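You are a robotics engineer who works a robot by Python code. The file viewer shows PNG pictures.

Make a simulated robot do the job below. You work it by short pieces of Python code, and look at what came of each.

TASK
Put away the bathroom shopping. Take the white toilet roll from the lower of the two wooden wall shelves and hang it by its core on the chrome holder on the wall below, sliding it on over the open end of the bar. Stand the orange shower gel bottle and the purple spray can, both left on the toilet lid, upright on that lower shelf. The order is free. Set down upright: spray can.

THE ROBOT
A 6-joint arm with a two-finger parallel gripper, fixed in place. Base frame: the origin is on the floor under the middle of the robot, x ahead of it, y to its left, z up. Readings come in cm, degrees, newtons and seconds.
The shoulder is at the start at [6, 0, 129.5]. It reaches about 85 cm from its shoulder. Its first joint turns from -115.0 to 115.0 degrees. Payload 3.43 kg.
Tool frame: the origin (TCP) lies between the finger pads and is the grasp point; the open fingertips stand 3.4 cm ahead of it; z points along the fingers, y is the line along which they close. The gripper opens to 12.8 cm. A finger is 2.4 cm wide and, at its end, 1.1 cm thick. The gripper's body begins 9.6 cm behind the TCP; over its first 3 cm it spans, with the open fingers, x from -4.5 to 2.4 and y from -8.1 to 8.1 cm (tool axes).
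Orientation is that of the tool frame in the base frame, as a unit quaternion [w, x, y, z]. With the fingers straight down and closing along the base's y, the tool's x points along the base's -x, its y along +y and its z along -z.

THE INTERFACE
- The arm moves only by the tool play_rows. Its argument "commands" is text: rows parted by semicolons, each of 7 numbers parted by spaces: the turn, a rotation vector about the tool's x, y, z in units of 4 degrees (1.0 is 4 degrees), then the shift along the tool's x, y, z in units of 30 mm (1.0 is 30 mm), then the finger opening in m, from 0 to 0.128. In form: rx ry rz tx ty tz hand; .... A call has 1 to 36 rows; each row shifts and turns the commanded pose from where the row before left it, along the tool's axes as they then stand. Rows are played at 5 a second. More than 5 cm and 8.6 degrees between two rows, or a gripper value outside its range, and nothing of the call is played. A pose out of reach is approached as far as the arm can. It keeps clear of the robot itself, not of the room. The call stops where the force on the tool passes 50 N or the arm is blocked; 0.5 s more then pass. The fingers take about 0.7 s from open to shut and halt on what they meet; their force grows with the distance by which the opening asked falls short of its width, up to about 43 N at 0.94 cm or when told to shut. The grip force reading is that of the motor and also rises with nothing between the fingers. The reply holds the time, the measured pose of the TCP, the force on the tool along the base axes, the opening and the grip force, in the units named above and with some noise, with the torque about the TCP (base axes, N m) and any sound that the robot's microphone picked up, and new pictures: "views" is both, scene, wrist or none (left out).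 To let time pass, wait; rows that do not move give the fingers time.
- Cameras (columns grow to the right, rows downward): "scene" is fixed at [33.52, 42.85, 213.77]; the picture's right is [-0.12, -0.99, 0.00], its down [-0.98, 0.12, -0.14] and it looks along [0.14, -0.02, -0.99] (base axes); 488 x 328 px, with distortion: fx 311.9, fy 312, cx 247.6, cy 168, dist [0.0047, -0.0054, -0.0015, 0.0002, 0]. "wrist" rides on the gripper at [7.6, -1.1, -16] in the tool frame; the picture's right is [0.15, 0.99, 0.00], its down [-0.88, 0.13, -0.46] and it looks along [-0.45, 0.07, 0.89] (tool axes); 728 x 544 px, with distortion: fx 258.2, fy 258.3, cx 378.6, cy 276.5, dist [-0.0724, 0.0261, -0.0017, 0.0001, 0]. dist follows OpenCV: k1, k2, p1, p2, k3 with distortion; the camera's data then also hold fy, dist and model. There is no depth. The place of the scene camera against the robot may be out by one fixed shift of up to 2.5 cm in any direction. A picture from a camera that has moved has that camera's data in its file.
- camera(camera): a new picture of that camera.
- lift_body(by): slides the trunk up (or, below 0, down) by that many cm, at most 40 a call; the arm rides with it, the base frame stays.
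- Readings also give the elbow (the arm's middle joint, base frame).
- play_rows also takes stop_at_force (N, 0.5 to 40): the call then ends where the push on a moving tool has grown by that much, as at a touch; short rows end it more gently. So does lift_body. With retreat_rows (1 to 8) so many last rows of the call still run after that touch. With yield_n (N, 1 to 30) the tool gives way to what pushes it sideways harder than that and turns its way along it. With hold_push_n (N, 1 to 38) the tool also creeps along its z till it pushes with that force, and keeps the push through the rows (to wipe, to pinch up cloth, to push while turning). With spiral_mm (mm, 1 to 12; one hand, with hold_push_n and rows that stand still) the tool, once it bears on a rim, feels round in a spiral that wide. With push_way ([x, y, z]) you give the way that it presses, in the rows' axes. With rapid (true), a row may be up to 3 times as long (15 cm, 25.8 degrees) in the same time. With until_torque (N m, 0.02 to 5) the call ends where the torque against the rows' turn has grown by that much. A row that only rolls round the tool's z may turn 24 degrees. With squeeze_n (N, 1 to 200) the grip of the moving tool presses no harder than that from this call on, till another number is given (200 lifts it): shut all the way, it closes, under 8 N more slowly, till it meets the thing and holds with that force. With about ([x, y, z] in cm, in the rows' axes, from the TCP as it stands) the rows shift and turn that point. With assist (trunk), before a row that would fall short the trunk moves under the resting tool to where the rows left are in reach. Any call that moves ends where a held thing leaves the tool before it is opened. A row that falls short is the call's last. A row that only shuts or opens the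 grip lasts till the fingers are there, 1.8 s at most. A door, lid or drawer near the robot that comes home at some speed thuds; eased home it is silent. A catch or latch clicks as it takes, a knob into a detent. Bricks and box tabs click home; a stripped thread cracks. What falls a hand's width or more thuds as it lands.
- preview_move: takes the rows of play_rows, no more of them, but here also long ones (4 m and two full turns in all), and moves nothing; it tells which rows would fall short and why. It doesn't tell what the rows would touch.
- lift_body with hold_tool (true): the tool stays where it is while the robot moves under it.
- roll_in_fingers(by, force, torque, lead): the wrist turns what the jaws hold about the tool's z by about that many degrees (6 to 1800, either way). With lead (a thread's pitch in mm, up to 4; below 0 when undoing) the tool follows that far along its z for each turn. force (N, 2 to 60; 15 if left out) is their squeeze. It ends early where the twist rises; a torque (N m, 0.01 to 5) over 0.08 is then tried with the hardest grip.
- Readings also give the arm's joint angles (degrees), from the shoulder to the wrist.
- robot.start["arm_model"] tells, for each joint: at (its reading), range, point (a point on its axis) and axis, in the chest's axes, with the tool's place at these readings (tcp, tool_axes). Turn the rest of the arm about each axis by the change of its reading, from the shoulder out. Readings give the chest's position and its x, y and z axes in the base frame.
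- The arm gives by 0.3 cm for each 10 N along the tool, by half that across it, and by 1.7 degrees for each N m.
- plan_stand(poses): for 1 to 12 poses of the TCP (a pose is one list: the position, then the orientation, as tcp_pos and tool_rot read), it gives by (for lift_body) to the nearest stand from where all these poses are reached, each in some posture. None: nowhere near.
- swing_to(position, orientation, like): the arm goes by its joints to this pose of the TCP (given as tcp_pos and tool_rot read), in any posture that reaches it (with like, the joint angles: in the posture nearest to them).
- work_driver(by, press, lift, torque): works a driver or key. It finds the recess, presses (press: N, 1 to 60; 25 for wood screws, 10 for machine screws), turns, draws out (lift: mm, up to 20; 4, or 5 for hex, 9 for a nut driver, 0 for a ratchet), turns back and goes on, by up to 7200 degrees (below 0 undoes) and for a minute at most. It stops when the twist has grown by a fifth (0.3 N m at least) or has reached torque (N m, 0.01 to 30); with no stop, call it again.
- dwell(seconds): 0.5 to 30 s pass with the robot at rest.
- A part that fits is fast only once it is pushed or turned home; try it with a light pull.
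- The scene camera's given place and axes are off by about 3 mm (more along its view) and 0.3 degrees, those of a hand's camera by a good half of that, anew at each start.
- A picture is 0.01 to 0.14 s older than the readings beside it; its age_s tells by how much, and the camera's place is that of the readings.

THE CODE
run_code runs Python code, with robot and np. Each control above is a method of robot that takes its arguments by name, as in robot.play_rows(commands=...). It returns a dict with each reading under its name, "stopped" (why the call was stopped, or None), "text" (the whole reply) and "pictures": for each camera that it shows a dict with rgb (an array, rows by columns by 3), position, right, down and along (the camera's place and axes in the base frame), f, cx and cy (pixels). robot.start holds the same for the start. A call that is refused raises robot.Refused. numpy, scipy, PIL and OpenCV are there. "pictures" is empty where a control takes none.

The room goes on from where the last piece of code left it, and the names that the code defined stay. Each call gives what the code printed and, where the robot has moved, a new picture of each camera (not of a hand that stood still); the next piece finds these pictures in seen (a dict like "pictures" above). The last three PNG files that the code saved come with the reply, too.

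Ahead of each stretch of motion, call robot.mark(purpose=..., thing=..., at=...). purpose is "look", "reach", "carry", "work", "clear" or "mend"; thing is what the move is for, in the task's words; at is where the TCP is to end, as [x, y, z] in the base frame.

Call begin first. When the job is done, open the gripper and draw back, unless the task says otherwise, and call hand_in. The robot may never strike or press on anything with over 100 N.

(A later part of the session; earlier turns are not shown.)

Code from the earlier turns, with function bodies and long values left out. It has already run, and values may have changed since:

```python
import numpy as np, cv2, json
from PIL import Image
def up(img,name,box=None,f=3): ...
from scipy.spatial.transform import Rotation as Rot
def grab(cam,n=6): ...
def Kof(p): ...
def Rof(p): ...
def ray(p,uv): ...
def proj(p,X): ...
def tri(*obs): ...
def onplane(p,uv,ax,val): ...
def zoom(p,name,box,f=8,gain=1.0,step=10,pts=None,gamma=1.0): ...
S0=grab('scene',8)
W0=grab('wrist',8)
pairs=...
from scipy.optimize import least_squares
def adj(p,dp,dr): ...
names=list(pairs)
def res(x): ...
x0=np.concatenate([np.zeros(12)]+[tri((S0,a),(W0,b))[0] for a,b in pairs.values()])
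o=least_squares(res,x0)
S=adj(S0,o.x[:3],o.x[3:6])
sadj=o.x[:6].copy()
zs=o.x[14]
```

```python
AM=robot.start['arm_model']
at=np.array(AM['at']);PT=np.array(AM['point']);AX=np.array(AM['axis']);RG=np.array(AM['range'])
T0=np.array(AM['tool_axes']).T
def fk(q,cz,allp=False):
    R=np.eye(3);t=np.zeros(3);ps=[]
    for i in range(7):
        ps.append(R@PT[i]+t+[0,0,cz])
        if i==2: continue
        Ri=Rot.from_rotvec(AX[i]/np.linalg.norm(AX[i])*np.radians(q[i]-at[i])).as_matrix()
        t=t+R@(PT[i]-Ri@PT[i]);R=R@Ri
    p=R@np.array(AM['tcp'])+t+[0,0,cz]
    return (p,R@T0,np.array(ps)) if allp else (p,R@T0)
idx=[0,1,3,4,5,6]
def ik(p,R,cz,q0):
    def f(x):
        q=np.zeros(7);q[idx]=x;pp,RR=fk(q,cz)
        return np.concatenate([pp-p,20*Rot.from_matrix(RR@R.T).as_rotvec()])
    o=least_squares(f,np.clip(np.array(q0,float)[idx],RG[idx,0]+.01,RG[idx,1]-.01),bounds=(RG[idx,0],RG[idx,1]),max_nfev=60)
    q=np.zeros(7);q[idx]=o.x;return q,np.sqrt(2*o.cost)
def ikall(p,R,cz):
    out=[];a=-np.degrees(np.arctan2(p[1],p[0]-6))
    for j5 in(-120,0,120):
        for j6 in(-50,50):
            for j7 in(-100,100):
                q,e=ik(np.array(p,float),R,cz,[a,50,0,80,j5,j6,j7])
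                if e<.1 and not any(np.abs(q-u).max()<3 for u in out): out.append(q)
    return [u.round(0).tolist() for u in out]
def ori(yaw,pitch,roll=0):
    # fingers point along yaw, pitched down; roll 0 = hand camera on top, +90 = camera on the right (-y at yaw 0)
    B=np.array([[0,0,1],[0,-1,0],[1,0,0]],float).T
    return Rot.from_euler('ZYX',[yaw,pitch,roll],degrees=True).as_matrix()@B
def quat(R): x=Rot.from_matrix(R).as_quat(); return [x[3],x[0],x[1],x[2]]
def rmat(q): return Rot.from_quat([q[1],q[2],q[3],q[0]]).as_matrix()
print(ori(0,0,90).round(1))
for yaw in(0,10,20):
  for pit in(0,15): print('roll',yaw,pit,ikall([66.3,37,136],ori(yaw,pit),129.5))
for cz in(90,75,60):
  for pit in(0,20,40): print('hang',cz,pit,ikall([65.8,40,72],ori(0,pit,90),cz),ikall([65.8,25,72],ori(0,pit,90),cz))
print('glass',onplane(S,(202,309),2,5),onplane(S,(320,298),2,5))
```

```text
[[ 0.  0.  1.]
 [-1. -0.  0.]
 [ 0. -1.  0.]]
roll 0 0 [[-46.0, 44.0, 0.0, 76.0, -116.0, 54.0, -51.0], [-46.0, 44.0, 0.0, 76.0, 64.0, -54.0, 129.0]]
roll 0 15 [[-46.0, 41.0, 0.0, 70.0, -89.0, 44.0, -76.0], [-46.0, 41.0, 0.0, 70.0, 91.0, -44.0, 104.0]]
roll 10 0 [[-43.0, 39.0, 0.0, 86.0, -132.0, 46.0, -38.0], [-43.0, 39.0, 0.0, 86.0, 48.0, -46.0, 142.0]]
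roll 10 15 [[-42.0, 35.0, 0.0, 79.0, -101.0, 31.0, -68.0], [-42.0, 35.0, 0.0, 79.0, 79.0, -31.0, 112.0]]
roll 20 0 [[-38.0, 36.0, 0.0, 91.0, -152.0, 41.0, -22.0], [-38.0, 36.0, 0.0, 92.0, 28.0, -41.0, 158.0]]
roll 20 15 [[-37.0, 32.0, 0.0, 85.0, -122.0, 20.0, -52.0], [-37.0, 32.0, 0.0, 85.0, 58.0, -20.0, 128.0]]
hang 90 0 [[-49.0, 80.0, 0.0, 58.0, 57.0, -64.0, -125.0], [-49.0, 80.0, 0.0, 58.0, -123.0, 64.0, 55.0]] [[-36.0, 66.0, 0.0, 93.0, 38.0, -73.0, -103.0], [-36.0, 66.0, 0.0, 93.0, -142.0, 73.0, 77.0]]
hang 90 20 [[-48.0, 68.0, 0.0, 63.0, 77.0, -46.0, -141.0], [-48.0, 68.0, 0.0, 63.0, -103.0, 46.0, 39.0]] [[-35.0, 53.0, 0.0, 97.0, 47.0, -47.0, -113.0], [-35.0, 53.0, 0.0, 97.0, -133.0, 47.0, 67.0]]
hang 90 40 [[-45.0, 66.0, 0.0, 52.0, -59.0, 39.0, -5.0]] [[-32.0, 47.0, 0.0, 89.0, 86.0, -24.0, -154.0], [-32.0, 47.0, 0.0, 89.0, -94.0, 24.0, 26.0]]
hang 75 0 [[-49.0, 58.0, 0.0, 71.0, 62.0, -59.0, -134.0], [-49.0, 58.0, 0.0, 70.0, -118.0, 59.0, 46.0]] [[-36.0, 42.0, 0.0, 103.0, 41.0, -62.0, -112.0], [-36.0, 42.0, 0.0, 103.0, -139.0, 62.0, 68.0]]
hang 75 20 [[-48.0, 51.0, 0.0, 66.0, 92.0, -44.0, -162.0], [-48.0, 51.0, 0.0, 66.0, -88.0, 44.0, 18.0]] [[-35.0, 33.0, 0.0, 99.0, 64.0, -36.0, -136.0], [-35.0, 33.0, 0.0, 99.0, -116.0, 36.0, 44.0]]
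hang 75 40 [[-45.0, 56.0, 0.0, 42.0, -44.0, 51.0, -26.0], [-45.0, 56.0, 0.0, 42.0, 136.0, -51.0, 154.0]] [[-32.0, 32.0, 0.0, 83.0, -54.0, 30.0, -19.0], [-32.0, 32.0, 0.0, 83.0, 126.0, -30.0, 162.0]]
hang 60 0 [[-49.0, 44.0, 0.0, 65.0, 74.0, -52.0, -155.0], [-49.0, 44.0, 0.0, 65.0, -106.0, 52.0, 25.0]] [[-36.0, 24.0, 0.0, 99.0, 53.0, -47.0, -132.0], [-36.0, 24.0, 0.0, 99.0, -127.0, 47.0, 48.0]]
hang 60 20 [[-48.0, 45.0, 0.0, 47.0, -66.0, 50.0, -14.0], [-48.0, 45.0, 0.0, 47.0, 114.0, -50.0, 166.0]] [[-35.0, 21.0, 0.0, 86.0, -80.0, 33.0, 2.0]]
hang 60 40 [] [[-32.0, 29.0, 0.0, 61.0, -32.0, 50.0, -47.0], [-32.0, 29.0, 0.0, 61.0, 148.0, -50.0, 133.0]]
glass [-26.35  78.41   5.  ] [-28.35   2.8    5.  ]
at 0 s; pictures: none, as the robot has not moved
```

```python
from scipy.spatial.transform import Slerp
last=robot.start
def cur(): return np.array(last['tcp_pos'],float),rmat(last['tool_rot'])
def show(r):
    print({k:r.get(k) for k in ['stopped','t','tcp_pos','tool_rot','wrist_force','ft_torque','gripper_width','finger_force','joint angles','chest position']})
    known=('t:','tcp_pos','tool_rot','wrist_force','ft_torque','gripper_width','finger_force','joint angles','elbow','trunk travel','chest')
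    for l in r['text'].splitlines():
        if not l.startswith(known): print('  >',l)
def retime(path,vl=4.0,va=7.5,ramp=3,nmin=2):
    P=np.array([p for p,_ in path]);Rs=Rot.from_matrix([R for _,R in path])
    d=np.maximum(np.linalg.norm(np.diff(P,axis=0),axis=1)/vl,np.degrees((Rs[:-1].inv()*Rs[1:]).magnitude())/va)+1e-9
    s=np.r_[0,np.cumsum(d)];n=nmin
    while True:
        w=np.array([min(1,(i+1)/(ramp+.0),(n-i)/(ramp+.0)) for i in range(n)])
        if w.sum()>=s[-1]: break
        n+=1
    u=np.minimum(np.cumsum(w)/w.sum()*s[-1],s[-1]);sl=Slerp(s,Rs)
    return [(np.array([np.interp(x,s,P[:,k]) for k in range(3)]),sl(x).as_matrix()) for x in u]
def rows(poses,hand,start=None):
    p,R=start or cur();out=[]
    hs=np.broadcast_to(hand,len(poses))
    for (p2,R2),h in zip(poses,hs):
        rv=np.degrees(Rot.from_matrix(R.T@R2).as_rotvec())/4;t=R.T@(p2-p)/3
        out.append(' '.join('%.4f'%v for v in [*rv,*t,h]));p,R=p2,R2
    return '; '.join(out)
def line(a,b,n=30):
    sl=Slerp([0,1],Rot.from_matrix([a[1],b[1]]))
    return [(np.array(a[0],float)*(1-u)+np.array(b[0],float)*u,sl(u).as_matrix()) for u in np.linspace(0,1,n)]
def jpath(a,b,qa,qb,cz,n=60):
    qa,e1=ik(a[0],a[1],cz,qa);qb,e2=ik(np.array(b[0],float),b[1],cz,qb)
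    out=[fk(qa+(qb-qa)*u,cz) for u in np.linspace(0,1,n)]
    out[0]=a;out[-1]=(np.array(b[0],float),b[1]);print('jpath',qa.round(),qb.round(),round(e1,2),round(e2,2))
    return out
def play(poses,hand,start=None,**kw):
    global last
    last=robot.play_rows(commands=rows(poses,hand,start),**kw);show(last);return last
def track(poses,cz=None,q=None,every=3):
    cz=cz or last['chest position'][2];q=last['joint angles'] if q is None else q
    for i,(p,R) in enumerate(poses):
        q,e=ik(p,R,cz,q)
        if i%every==0 or i==len(poses)-1 or e>.2:
            ps=fk(q,cz,True)[2];print(i,'tcp',p.round(1),'z',R[:,2].round(2),'q',q.round()[idx],'e',round(e,2),'elb',ps[3].round(),'wr',ps[5].round())
    return q
pre=(np.array([51.,35.7,136.5]),ori(5,0))
print(ikall(*pre,129.5))
ps=retime(jpath(cur(),pre,last['joint angles'],[-58,30,0,105,-130,65,-27],129.48),va=8)
track(ps);print(len(ps));print(robot.preview_move(commands=rows(ps,.128))['text'])
```

```text
[[-59.0, 23.0, 0.0, 111.0, -117.0, 65.0, -39.0], [-59.0, 23.0, 0.0, 111.0, 63.0, -65.0, 141.0]]
jpath [-28.   5.   0.  60.  -0. 115.  28.] [ -59.   23.    0.  111. -117.   65.  -39.] 0.08 0.0
0 tcp [ 34.9  14.9 149.1] z [ 0.02 -0.04 -1.  ] q [-29.   5.  61.  -3. 114.  27.] e 0.0 elb [ 11.   3. 159.] wr [ 34.  16. 174.]
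3 tcp [ 39.4  12.3 145.1] z [ 0.13 -0.31 -0.94] q [-34.   8.  69. -20. 106.  17.] e 0.0 elb [ 12.   4. 158.] wr [ 36.  20. 169.]
6 tcp [ 43.7  10.5 143.2] z [ 0.28 -0.54 -0.79] q [-38.  11.  76. -37.  99.   7.] e 0.0 elb [ 13.   6. 158.] wr [ 37.  24. 163.]
9 tcp [ 47.4  10.7 142.8] z [ 0.45 -0.66 -0.6 ] q [-42.  13.  83. -52.  93.  -2.] e 0.0 elb [ 14.   7. 158.] wr [ 36.  27. 158.]
12 tcp [ 50.6  13.  143. ] z [ 0.62 -0.67 -0.4 ] q [-46.  15.  89. -66.  87. -10.] e 0.0 elb [ 14.   8. 157.] wr [ 35.  30. 153.]
15 tcp [ 52.8  17.1 142.9] z [ 0.79 -0.58 -0.22] q [-49.  18.  95. -80.  81. -18.] e 0.0 elb [ 14.   9. 157.] wr [ 33.  32. 148.]
18 tcp [ 53.9  22.7 142. ] z [ 0.91 -0.4  -0.09] q [-53.  20. 100. -92.  76. -25.] e 0.0 elb [ 14.  11. 156.] wr [ 31.  33. 144.]
21 tcp [ 53.3  29.2 139.9] z [ 0.99 -0.17 -0.01] q [ -56.   22.  106. -105.   71.  -32.] e 0.0 elb [ 14.  12. 156.] wr [ 29.  33. 140.]
24 tcp [ 51.3  35.  136.9] z [1.   0.06 0.  ] q [ -59.   23.  111. -116.   66.  -39.] e 0.0 elb [ 14.  13. 155.] wr [ 26.  34. 137.]
25 tcp [ 51.   35.7 136.5] z [ 1.    0.09 -0.  ] q [ -59.   23.  111. -117.   65.  -39.] e 0.0 elb [ 14.  13. 155.] wr [ 26.  34. 137.]
26
every row is in reach
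at 0 s; pictures: scene, wrist
```

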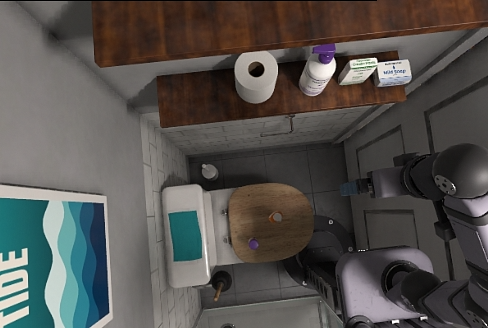

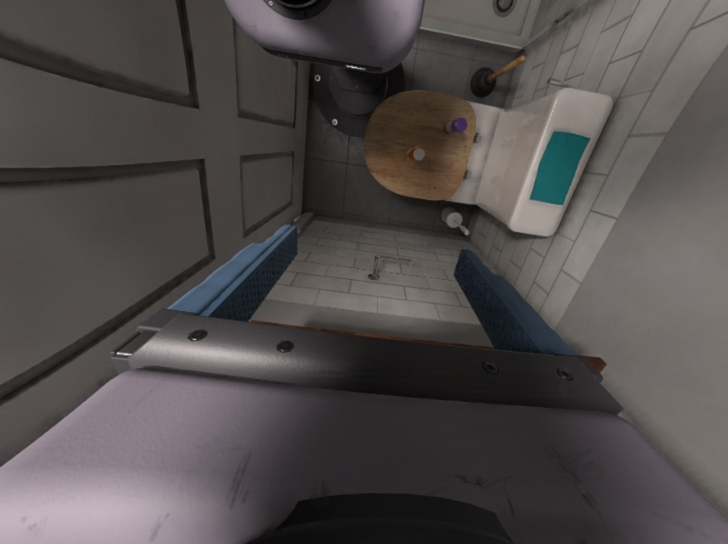

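```python
HP=np.array([[x,y,z] for x in(-1.2,1.2) for y in(-7.6,7.6) for z in(3.4,)]+[[x,y,-9.6] for x in(-4.5,2.4) for y in(-8.1,8.1)]+[[10,y,-16] for y in(-4,3)])
def ext(poses):
    A=np.concatenate([p+HP@R.T for p,R in poses]);print('hand extent',A.min(0).round(1),A.max(0).round(1))
jp=jpath(cur(),pre,last['joint angles'],[-58,30,0,105,-130,65,-27],129.48)
a=cur()[0]
path=[(a+(pre[0]-a)*np.array([u,u**1.6,u]),R) for u,(_,R) in zip(np.linspace(0,1,len(jp)),jp)]
ps=retime(path,va=8);track(ps);ext(ps);print(len(ps));print(robot.preview_move(commands=rows(ps,.128))['text'])
```

```text
jpath [-28.   5.   0.  60.  -0. 115.  28.] [ -59.   23.    0.  111. -117.   65.  -39.] 0.08 0.0
0 tcp [ 34.6  15.3 149.6] z [ 0.02 -0.04 -1.  ] q [-30.   6.  59.  -3. 115.  28.] e 0.02 elb [ 12.   3. 159.] wr [ 34.  16. 175.]
3 tcp [ 37.1  16.5 147.6] z [ 0.13 -0.31 -0.94] q [-41.  12.  58. -21. 115.  21.] e 0.0 elb [ 13.   6. 158.] wr [ 34.  24. 171.]
6 tcp [ 39.6  18.5 145.6] z [ 0.28 -0.54 -0.79] q [-50.  18.  61. -37. 112.  12.] e 0.0 elb [ 14.  10. 157.] wr [ 33.  32. 166.]
9 tcp [ 41.7  20.9 143.9] z [ 0.45 -0.66 -0.6 ] q [-57.  22.  68. -51. 108.   3.] e 0.0 elb [ 14.  12. 156.] wr [ 30.  37. 159.]
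12 tcp [ 43.8  23.5 142.3] z [ 0.62 -0.67 -0.4 ] q [-61.  25.  77. -63. 102.  -6.] e 0.0 elb [ 13.  14. 155.] wr [ 28.  40. 152.]
15 tcp [ 45.7  26.3 140.8] z [ 0.79 -0.58 -0.22] q [-64.  26.  87. -74.  94. -15.] e 0.0 elb [ 13.  14. 155.] wr [ 26.  41. 146.]
18 tcp [ 47.5  29.3 139.3] z [ 0.91 -0.4  -0.09] q [-65.  26.  97. -87.  86. -23.] e 0.0 elb [ 13.  15. 155.] wr [ 25.  39. 141.]
21 tcp [ 49.3  32.4 137.9] z [ 0.99 -0.17 -0.01] q [ -63.   25.  105. -101.   77.  -31.] e 0.0 elb [ 13.  14. 155.] wr [ 25.  37. 138.]
24 tcp [ 50.8  35.3 136.7] z [1.   0.06 0.  ] q [ -60.   24.  111. -115.   67.  -38.] e 0.0 elb [ 14.  13. 155.] wr [ 26.  34. 137.]
25 tcp [ 51.   35.7 136.5] z [ 1.    0.09 -0.  ] q [ -59.   23.  111. -117.   65.  -39.] e 0.0 elb [ 14.  13. 155.] wr [ 26.  34. 137.]
hand extent [ 24.2   7.5 131.2] [ 55.   43.6 165.5]
26
every row is in reach
at 0 s; pictures: scene, wrist
```

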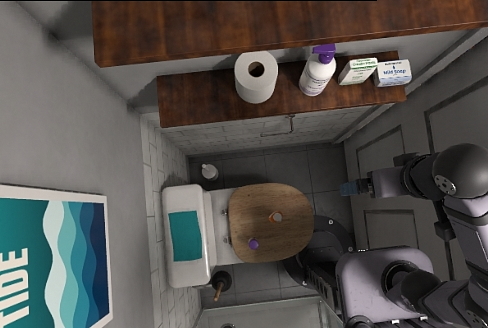

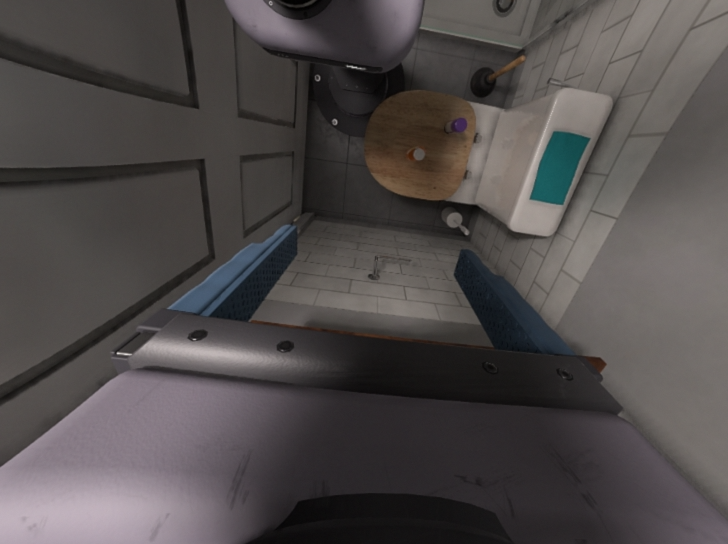

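```python
robot.mark(purpose='reach',thing='white toilet roll',at=[66.3,37,136])
play(ps,.128)
W1=grab('wrist');S1=adj(grab('scene'),sadj[:3],sadj[3:])
def circ(c,r,ax=2,n=36):
    t=np.linspace(0,2*np.pi,n,endpoint=False);P=np.tile(np.array(c,float),(n,1));i,j=[k for k in range(3) if k!=ax]
    P[:,i]+=r*np.cos(t);P[:,j]+=r*np.sin(t);return P
pts=np.concatenate([circ([66.3,37,130.7],5.4),circ([66.3,37,140.7],5.4),[[57.7,y,z] for y in range(20,60) for z in(130.7,128.8)]])
zoom(W1,'a.png',(290,150,480,320),f=6,pts=pts)
```

```text
{'stopped': None, 't': 5.6, 'tcp_pos': [51.14, 35.52, 136.47], 'tool_rot': [-0.031, 0.705, 0.035, 0.707], 'wrist_force': [0.6, -0.9, -0.3], 'ft_torque': [0.03, 0.0, -0.01], 'gripper_width': 12.76, 'finger_force': 0.1, 'joint angles': [-59.0, 23.4, 0.0, 111.7, -117.5, 65.5, -39.1], 'chest position': [-0.01, 0.01, 129.48]}
  > joints allow a turn about the tool's z of: [210.0, -130.0]
at 6 s; pictures: scene, wrist, a.png
```

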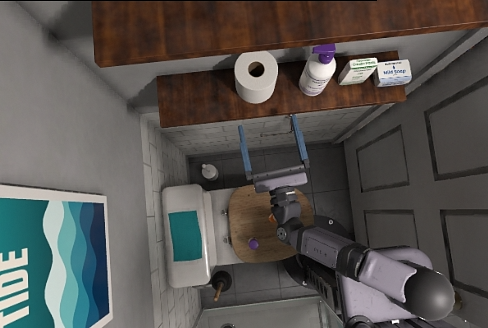

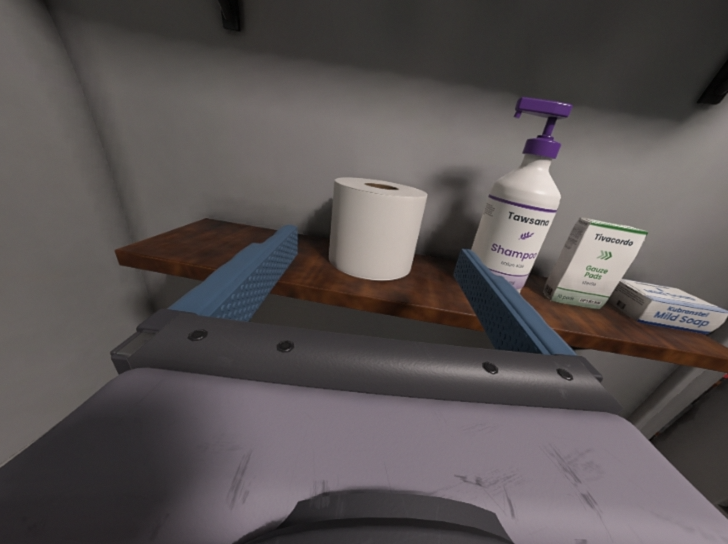

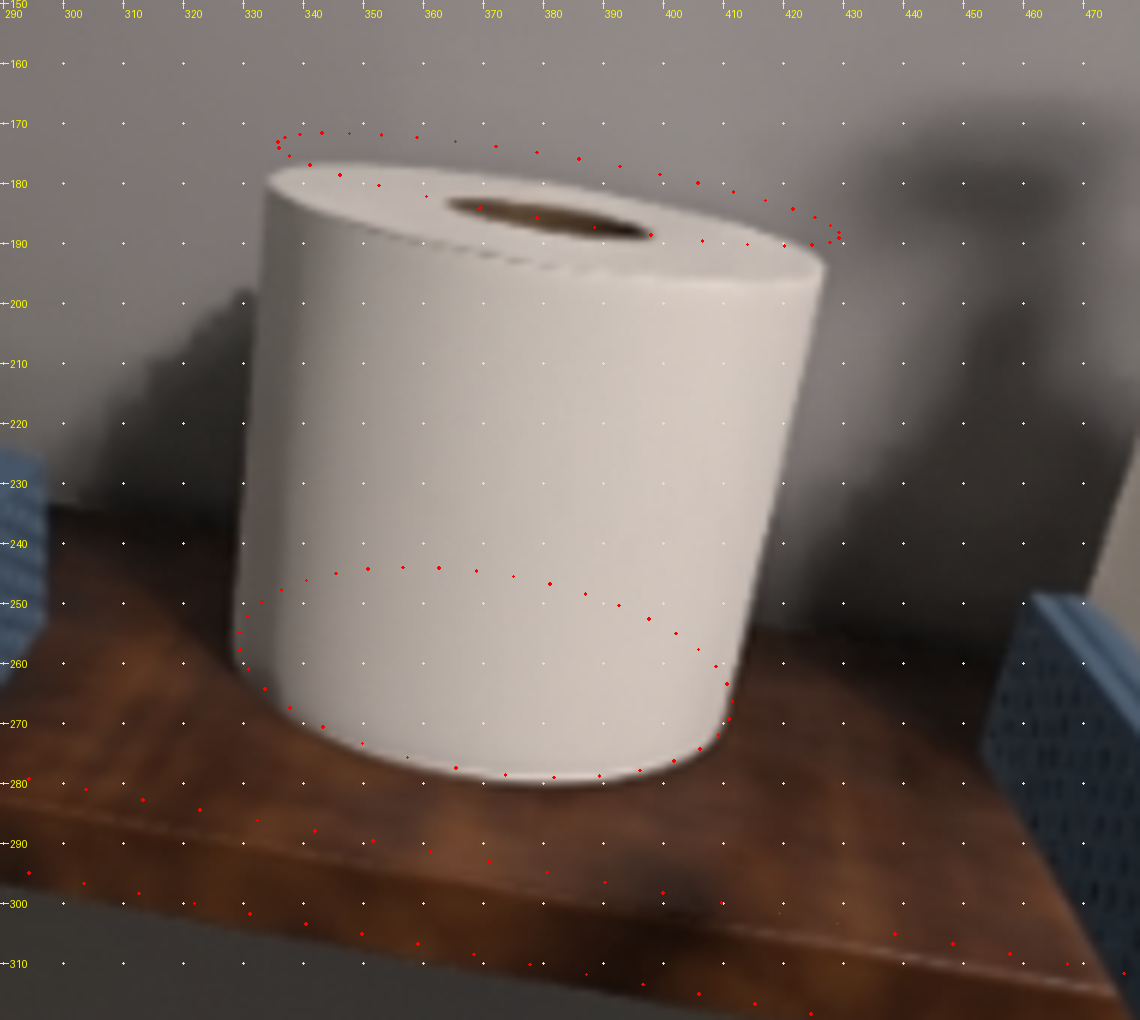

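```python
print('core',tri((S,(255.8,68.8)),(W1,(381,185.8))))
zoom(W1,'a.png',(100,200,240,290),f=8,gain=1.5)
p,R=cur()
zoom(S1,'b.png',(225,100,325,200),f=10,gain=1.3,pts=[p+R@[x,y,3.4] for x in(-1.2,1.2) for y in(-6.4,6.4,-7.5,7.5)])
for z in(139.8,140.1):print([onplane(W1,uv,0,66.2) for uv in[(334,179.5),(427,193.5)]])
for x in(60.7,61,61.3):print(onplane(W1,(368,279),0,x),onplane(W1,(379.5,193.5),0,x))
print(onplane(W1,(360,294.3),0,57.7),onplane(W1,(360,307),0,57.7))
```

```text
core (array([ 66.6 ,  37.04, 140.02]), [0.11, 0.11])
[array([ 66.2 ,  42.66, 139.88]), array([ 66.2 ,  31.74, 140.09])]
[array([ 66.2 ,  42.66, 139.88]), array([ 66.2 ,  31.74, 140.09])]
[ 60.7   36.68 130.67] [ 60.7   36.82 140.03]
[ 61.    36.7  130.51] [ 61.    36.84 139.99]
[ 61.3   36.72 130.36] [ 61.3   36.86 139.94]
[ 57.7   37.09 130.34] [ 57.7   36.91 128.8 ]
at 6 s; pictures: a.png, b.png
```

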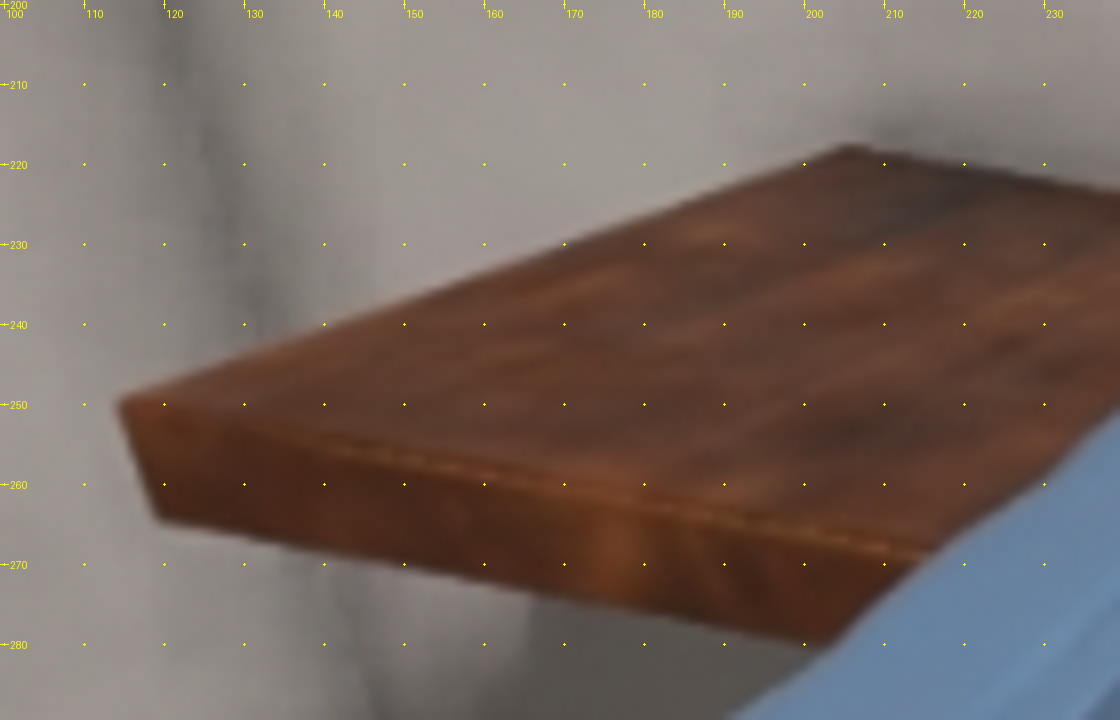

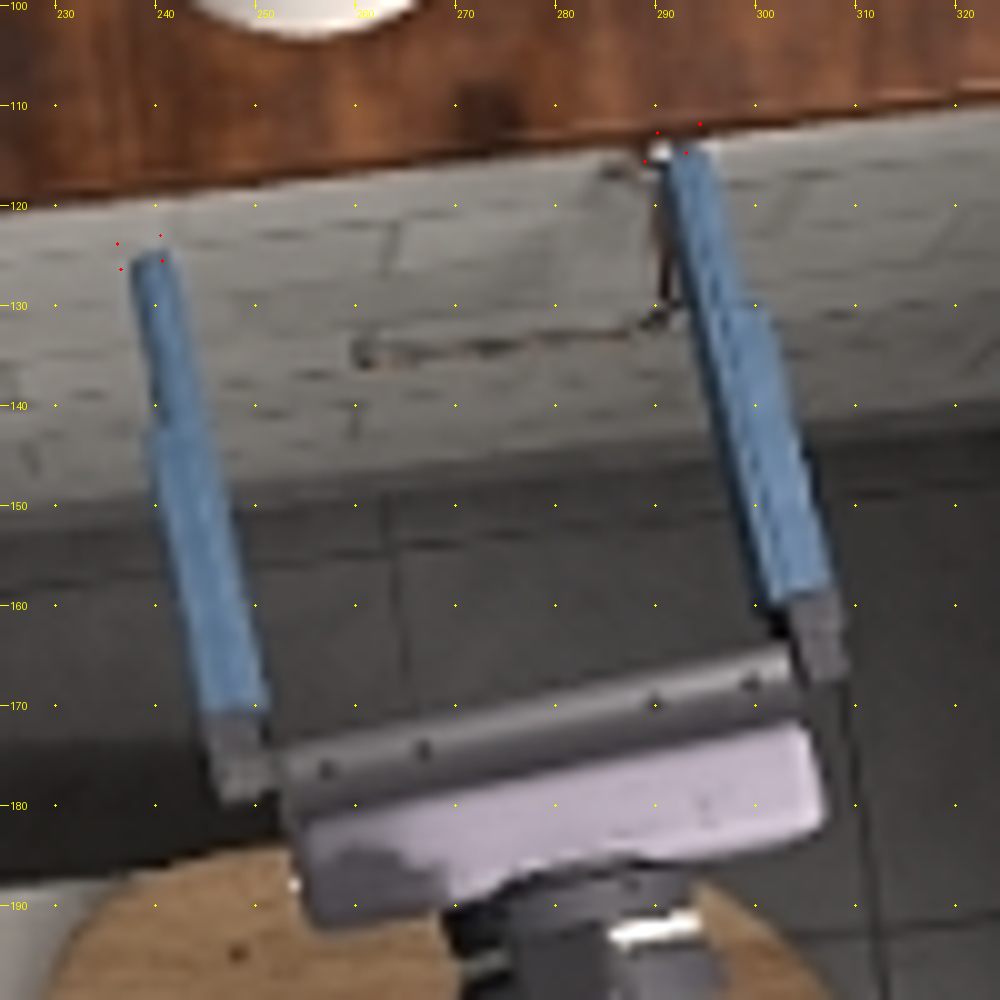

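```python
print(tri((S,(159.7,125.3)),(W0,(606.3,363.7)),(W1,(114,249.7))),tri((S,(156,75.5)),(W1,(205.5,217.5))))
g=(np.array([66.4,37.25,135.5]),ori(5,0))
robot.mark(purpose='reach',thing='white toilet roll',at=g[0].tolist())
mid=(g[0]-g[1][:,2]*10,g[1])
ps=retime(line(cur(),mid)+line(mid,g)[1:],vl=2.2)
play(ps,.128,views='wrist')
Wg=last['pictures']['wrist'];Image.fromarray(Wg['rgb']).save('a.png')
if last['stopped'] is None and np.linalg.norm(last['wrist_force'])<4:
    last=robot.play_rows(commands='0 0 0 0 0 0 0',squeeze_n=16);show(last)
```

```text
(array([ 57.73,  64.36, 130.34]), [0.18, 0.13, 0.1]) (array([ 72.24,  64.24, 130.35]), [0.09, 0.09])
{'stopped': None, 't': 8.2, 'tcp_pos': [66.45, 37.26, 135.29], 'tool_rot': [-0.031, 0.708, 0.028, 0.705], 'wrist_force': [0.0, 0.0, -0.3], 'ft_torque': [0.01, 0.01, -0.01], 'gripper_width': 12.76, 'finger_force': 0.1, 'joint angles': [-44.9, 42.5, 0.0, 80.7, -122.6, 50.0, -44.5], 'chest position': [-0.03, -0.01, 129.48]}
  > joints allow a turn about the tool's z of: [210.0, -120.0]
{'stopped': None, 't': 11.3, 'tcp_pos': [66.44, 37.22, 135.27], 'tool_rot': [-0.031, 0.709, 0.027, 0.704], 'wrist_force': [-0.3, -0.2, 0.7], 'ft_torque': [-0.04, -0.01, 0.02], 'gripper_width': 9.93, 'finger_force': 9.9, 'joint angles': [-44.9, 42.4, 0.0, 80.9, -122.7, 50.0, -44.5], 'chest position': [-0.02, 0.0, 129.48]}
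  > mean force: [-0.04, -0.13, 0.01]
  > joints allow a turn about the tool's z of: [210.0, -120.0]
at 11 s; pictures: scene, wrist, a.png
```

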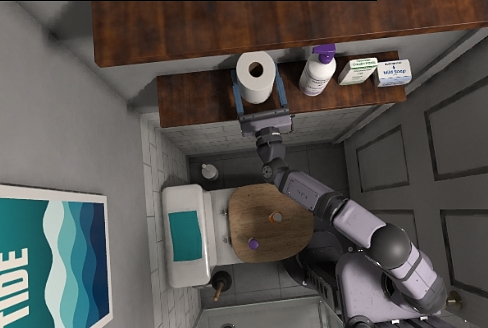

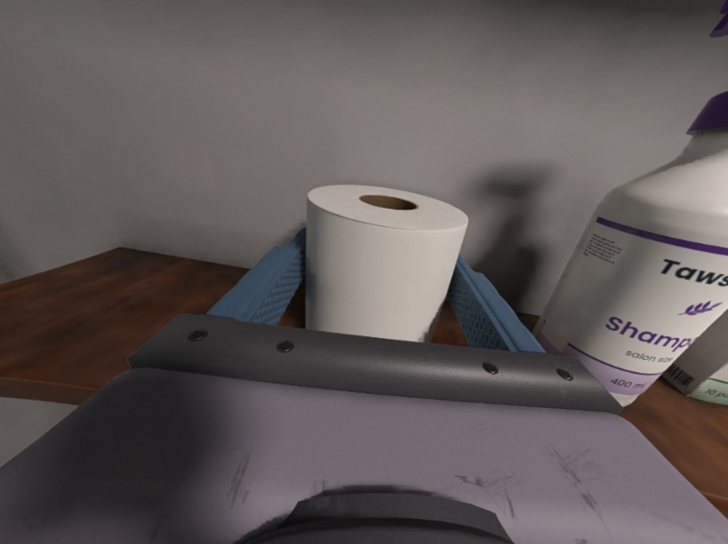

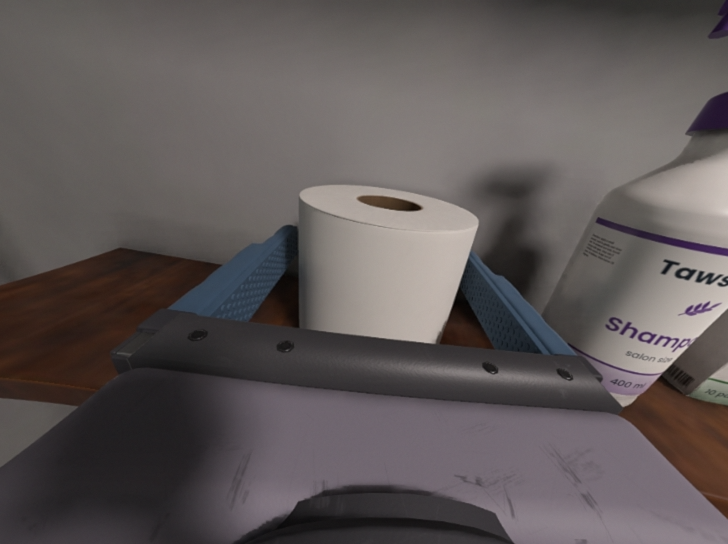

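```python
W2=grab('wrist');S2=adj(grab('scene'),sadj[:3],sadj[3:])
print(robot.camera(camera='wrist')['text'])
p,R=cur()
zoom(W2,'a.png',(290,170,480,260),f=6,pts=np.concatenate([circ([66.7,37.25,140],5.5),circ([66.7,37.25,140],2.05)]))
zoom(S2,'b.png',(220,40,300,120),f=10,pts=np.concatenate([circ([66.7,37.25,140],2.05),[p+R@[1.2,y,3.4] for y in(-5,5,-6.1,6.1)]]))
from scipy.interpolate import PchipInterpolator
def spline(keys,n=120,start=None):
    # keys: x,y,z,yaw,pitch,roll ; smooth curve through them
    K=np.array(keys,float);d=np.maximum(np.linalg.norm(np.diff(K[:,:3],axis=0),axis=1)/4,np.linalg.norm(np.diff(K[:,3:],axis=0),axis=1)/8)
    s=np.r_[0,np.cumsum(d)];f=PchipInterpolator(s,K)
    return [(k[:3],ori(*k[3:])) for k in f(np.linspace(0,s[-1],n))]
def key():
    p,R=cur();B=ori(0,0,0);return [*p,*Rot.from_matrix(R@B.T).as_euler('ZYX',degrees=True)]
ps=retime(spline([key(),[65,37.2,138,5,0,0],[55,37.5,139,4,0,0],[47.5,38.5,135,3,4,20],[47.5,40,125,1,12,58],[54,42,118,0,20,90]]),vl=3.5)
track(ps,every=2);ext(ps);print(len(ps));print(robot.preview_move(commands=rows(ps,0))['text'])
```

```text
taken
0 tcp [ 66.1  37.2 136.3] z [ 1.    0.08 -0.  ] q [ -45.   41.   81. -122.   50.  -46.] e 0.0 elb [ 22.  16. 150.] wr [ 41.  35. 136.]
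2 tcp [ 61.4  37.3 138.7] z [1.   0.08 0.  ] q [ -49.   33.   90. -119.   53.  -47.] e 0.0 elb [ 19.  15. 152.] wr [ 36.  35. 139.]
4 tcp [ 54.6  37.5 139. ] z [ 1.    0.07 -0.  ] q [ -57.   27.  100. -115.   61.  -47.] e 0.0 elb [ 15.  14. 154.] wr [ 30.  36. 139.]
6 tcp [ 48.8  38.1 136.7] z [ 1.    0.06 -0.04] q [ -64.   25.  106. -108.   67.  -34.] e 0.0 elb [ 13.  14. 155.] wr [ 24.  37. 138.]
8 tcp [ 47.5  38.8 133.5] z [ 0.99  0.05 -0.09] q [ -66.   27.  106. -105.   67.  -18.] e 0.0 elb [ 13.  15. 154.] wr [ 23.  38. 136.]
10 tcp [ 47.5  39.3 129.6] z [ 0.99  0.03 -0.14] q [ -67.   32.  105. -103.   67.   -2.] e 0.0 elb [ 13.  17. 153.] wr [ 23.  38. 133.]
12 tcp [ 47.5  39.8 125.8] z [ 0.98  0.02 -0.2 ] q [ -67.   36.  103. -101.   66.   14.] e 0.0 elb [ 14.  19. 151.] wr [ 23.  39. 131.]
14 tcp [ 48.5  40.6 122.5] z [ 0.97  0.01 -0.25] q [ -66.   41.   99. -100.   63.   28.] e 0.0 elb [ 15.  20. 150.] wr [ 24.  40. 129.]
16 tcp [ 51.9  41.5 119.4] z [ 0.95  0.   -0.31] q [-62.  47.  91. -98.  58.  39.] e 0.0 elb [ 17.  21. 147.] wr [ 28.  41. 127.]
18 tcp [ 54.  42. 118.] z [ 0.94  0.   -0.34] q [-60.  50.  86. -97.  55.  43.] e 0.0 elb [ 19.  22. 146.] wr [ 30.  42. 127.]
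hand extent [ 32.3  28.3 109.7] [ 70.1  48.1 149. ]
19
every row is in reach
at 11 s; pictures: scene, wrist, a.png, b.png
```

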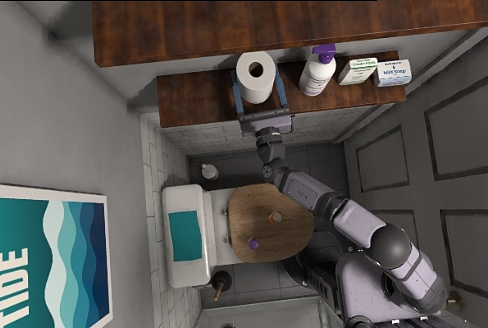

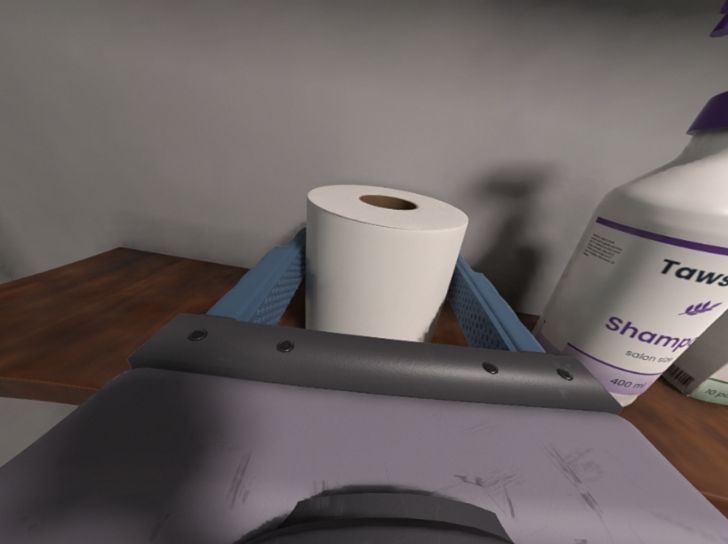

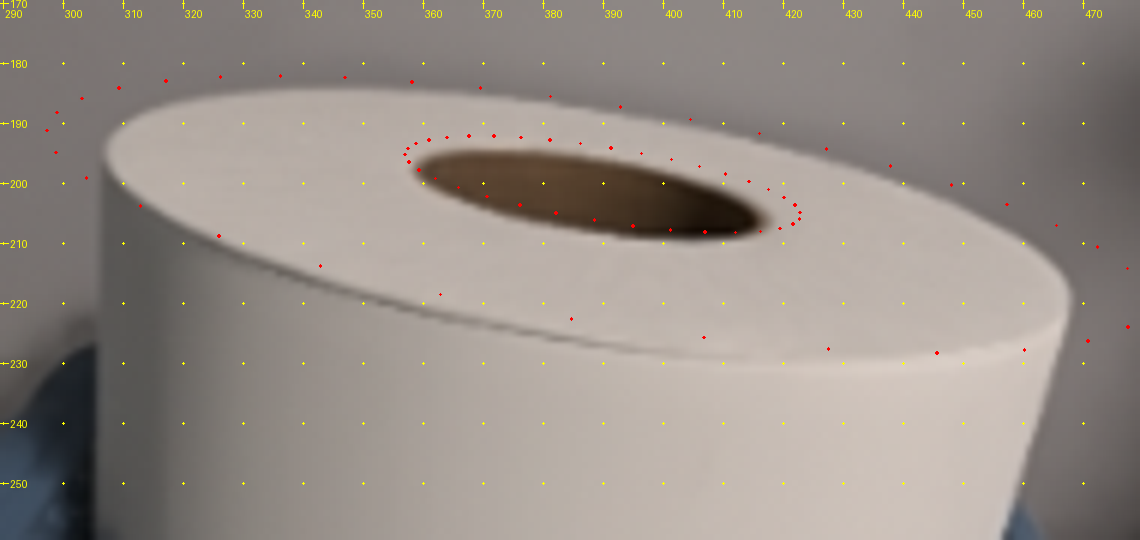

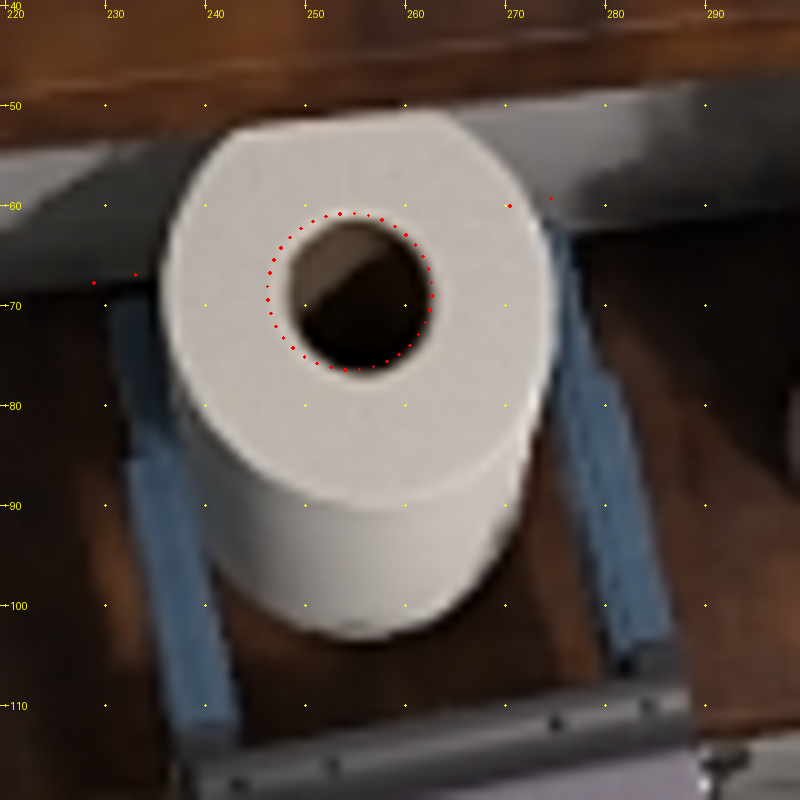

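```python
robot.mark(purpose='carry',thing='white toilet roll',at=[65.5,40,72])
play(ps,0,squeeze_n=10,views='wrist')
W3=grab('wrist',4)
if last['stopped'] is None and last['gripper_width']>9:
    last=robot.lift_body(by=-40);show(last)
W4=grab('wrist');S4=adj(grab('scene'),sadj[:3],sadj[3:])
Image.fromarray(W3['rgb']).save('a.png')
```

```text
{'stopped': None, 't': 15.6, 'tcp_pos': [53.72, 41.98, 118.04], 'tool_rot': [0.406, -0.577, 0.581, -0.406], 'wrist_force': [0.3, 0.2, -0.8], 'ft_torque': [0.02, -0.03, 0.01], 'gripper_width': 9.87, 'finger_force': 10.1, 'joint angles': [-60.1, 49.8, 0.0, 86.3, -97.0, 55.4, 43.2], 'chest position': [-0.01, 0.01, 129.48]}
  > joints allow a turn about the tool's z of: [130.0, -210.0]
{'stopped': None, 't': 21.1, 'tcp_pos': [53.74, 41.91, 78.22], 'tool_rot': [0.407, -0.578, 0.579, -0.407], 'wrist_force': [-0.5, -0.2, -0.7], 'ft_torque': [0.0, -0.01, 0.0], 'gripper_width': 9.87, 'finger_force': 9.4, 'joint angles': [-60.1, 49.5, 0.0, 86.5, -97.1, 55.3, 43.0], 'chest position': [-0.09, 0.1, 89.63]}
at 21 s; pictures: scene, wrist, a.png
```

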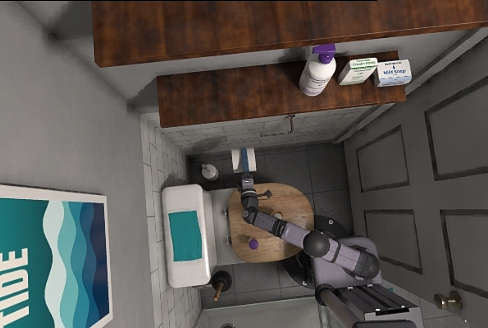

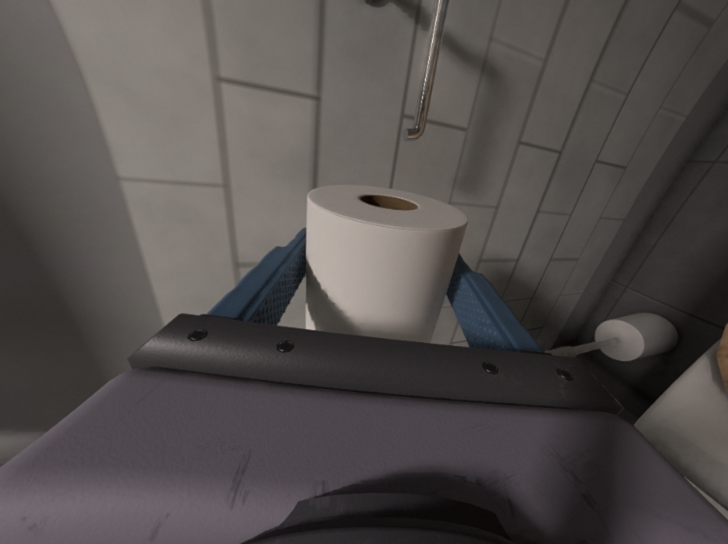

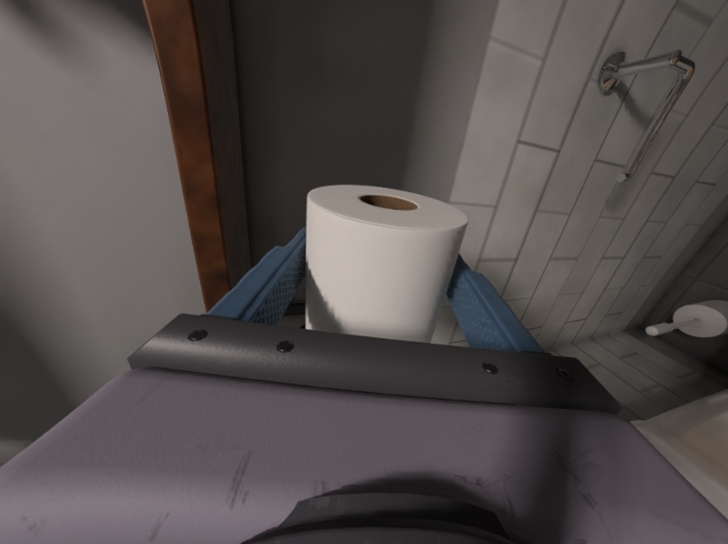

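```python
zoom(W3,'a.png',(590,40,710,195),f=7,gain=1.6)
zoom(W4,'b.png',(355,0,475,150),f=7,gain=1.5)
zoom(S4,'c.png',(225,105,305,185),f=10,gain=1.5)
```

```text
at 21 s; pictures: a.png, b.png, c.png
```

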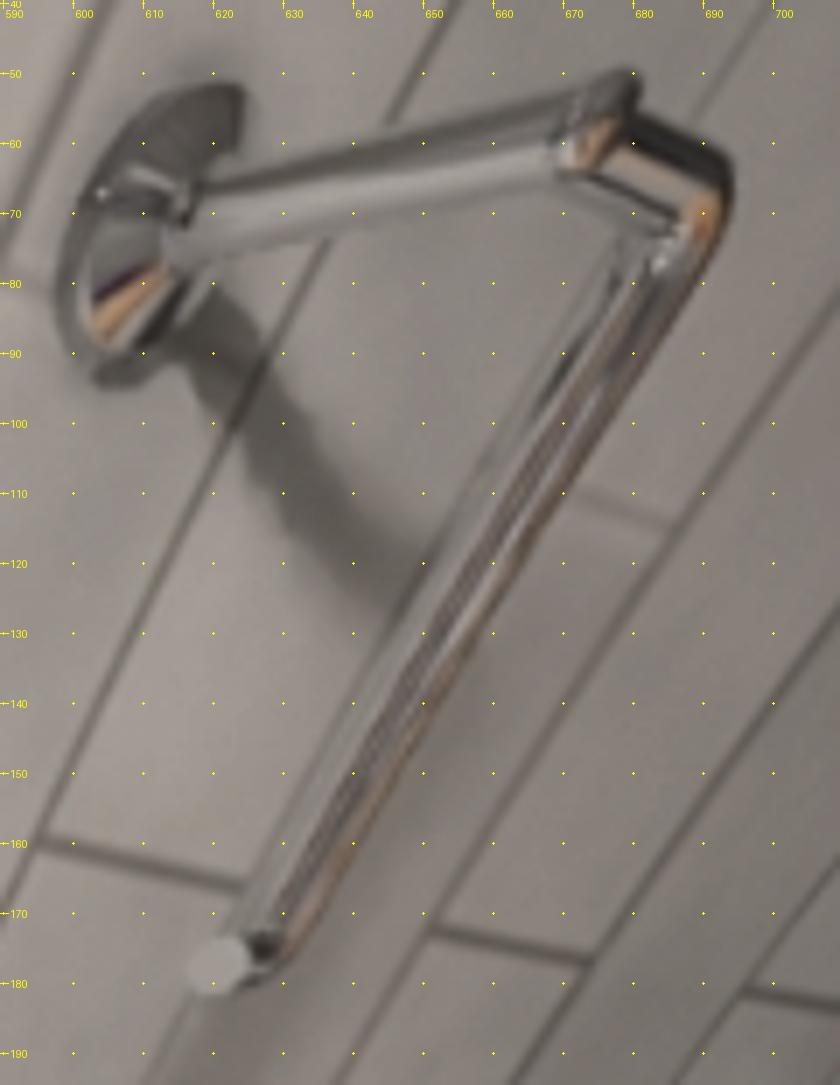

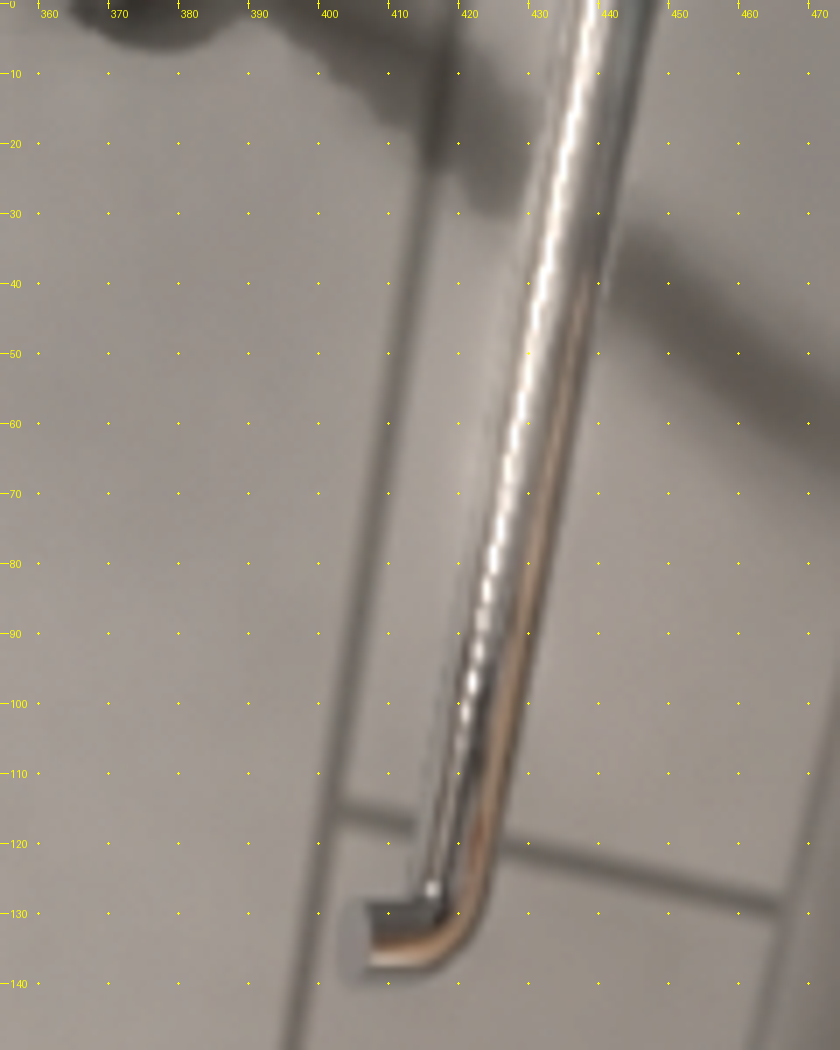

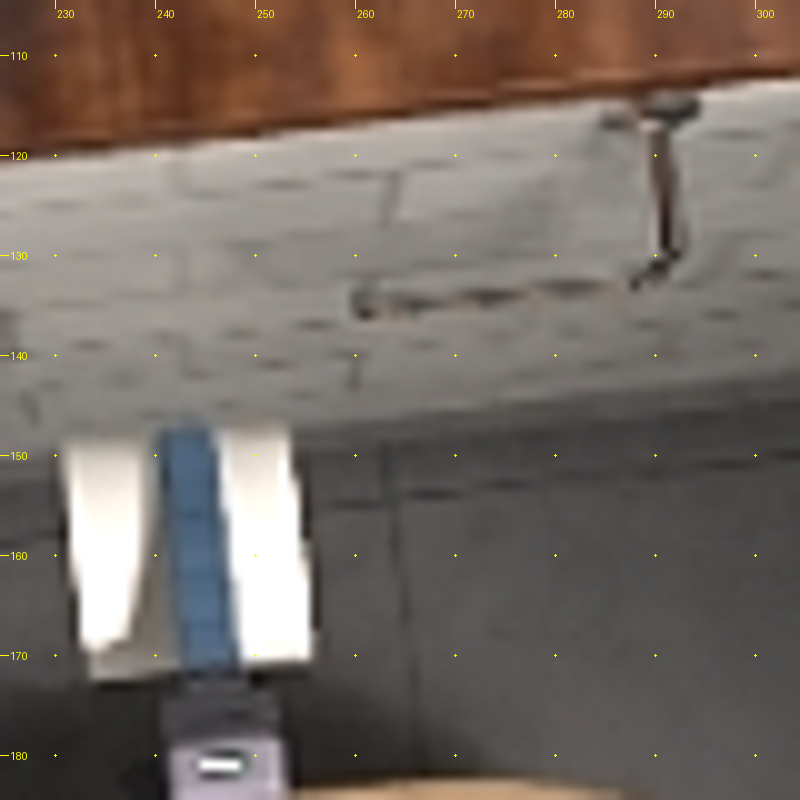

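```python
tip,e=tri((W3,(620.8,177.5)),(W4,(405.2,134.3)));print('tip',tip,e, tri((W3,(620.8,177.5)),(W4,(405.2,134.3)),(S4,(259.3,135))))
xb=tip[0]
for uv in[(419.3,120),(426.2,80),(433.8,40),(441.5,0)]: print('bar',onplane(W4,uv,0,xb))
for uv in[(630,167),(653,127),(676,91),(688,68),(675,57)]: print('bar3',onplane(W3,uv,0,xb))
print('bar edges',onplane(W4,(413.5,119),0,xb),onplane(W4,(425.3,121),0,xb),onplane(W4,(405,140.5),0,xb))
print('wall',tri((W3,(595,159.8)),(W4,(402,115))))
```

```text
tip [66.49 32.71 72.11] [0.14, 0.14] (array([66.16, 32.94, 72.31]), [0.4, 0.08, 0.45])
bar [66.49 31.3  70.8 ]
bar [66.49 27.79 70.84]
bar [66.49 24.64 70.81]
bar [66.49 21.87 70.77]
bar3 [66.49 30.85 71.15]
bar3 [66.49 25.2  71.01]
bar3 [66.49 20.83 70.71]
bar3 [66.49 18.53 71.28]
bar3 [66.49 18.16 75.23]
bar edges [66.49 31.32 71.47] [66.49 31.27 70.08] [66.49 33.43 72.02]
wall (array([73.12, 30.3 , 69.93]), [0.11, 0.11])
at 21 s; pictures: none, as the robot has not moved
```

```python
robot.mark(purpose='carry',thing='white toilet roll',at=[65.4,39.6,71.5])
ps=retime(line(cur(),([65.4,39.6,71.5],ori(0,20,90))),vl=2.4)
play(ps,0)
W5=grab('wrist');S5=adj(grab('scene'),sadj[:3],sadj[3:])
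p,R=cur();c=p+R@[4.6,0,.4];print(c)
zoom(W5,'a.png',(320,60,460,230),f=6,gain=1.3,pts=np.concatenate([circ(c,1.95,1),[tip]]))
zoom(S5,'b.png',(225,105,305,185),f=10,gain=1.2,pts=np.array([c,tip,c+[5.5,0,0],c-[5.5,0,0]]))
```

```text
{'stopped': None, 't': 23.0, 'tcp_pos': [65.35, 39.56, 71.4], 'tool_rot': [0.407, -0.578, 0.579, -0.407], 'wrist_force': [-0.3, 0.0, -2.2], 'ft_torque': [0.0, 0.04, 0.0], 'gripper_width': 9.88, 'finger_force': 10.1, 'joint angles': [-47.9, 67.0, 0.0, 65.4, -104.0, 46.1, 40.5], 'chest position': [-0.07, 0.11, 89.63]}
  > joints allow a turn about the tool's z of: [130.0, -210.0]
[65.72116576 34.9596792  71.26113132]
at 23 s; pictures: scene, wrist, a.png, b.png
```

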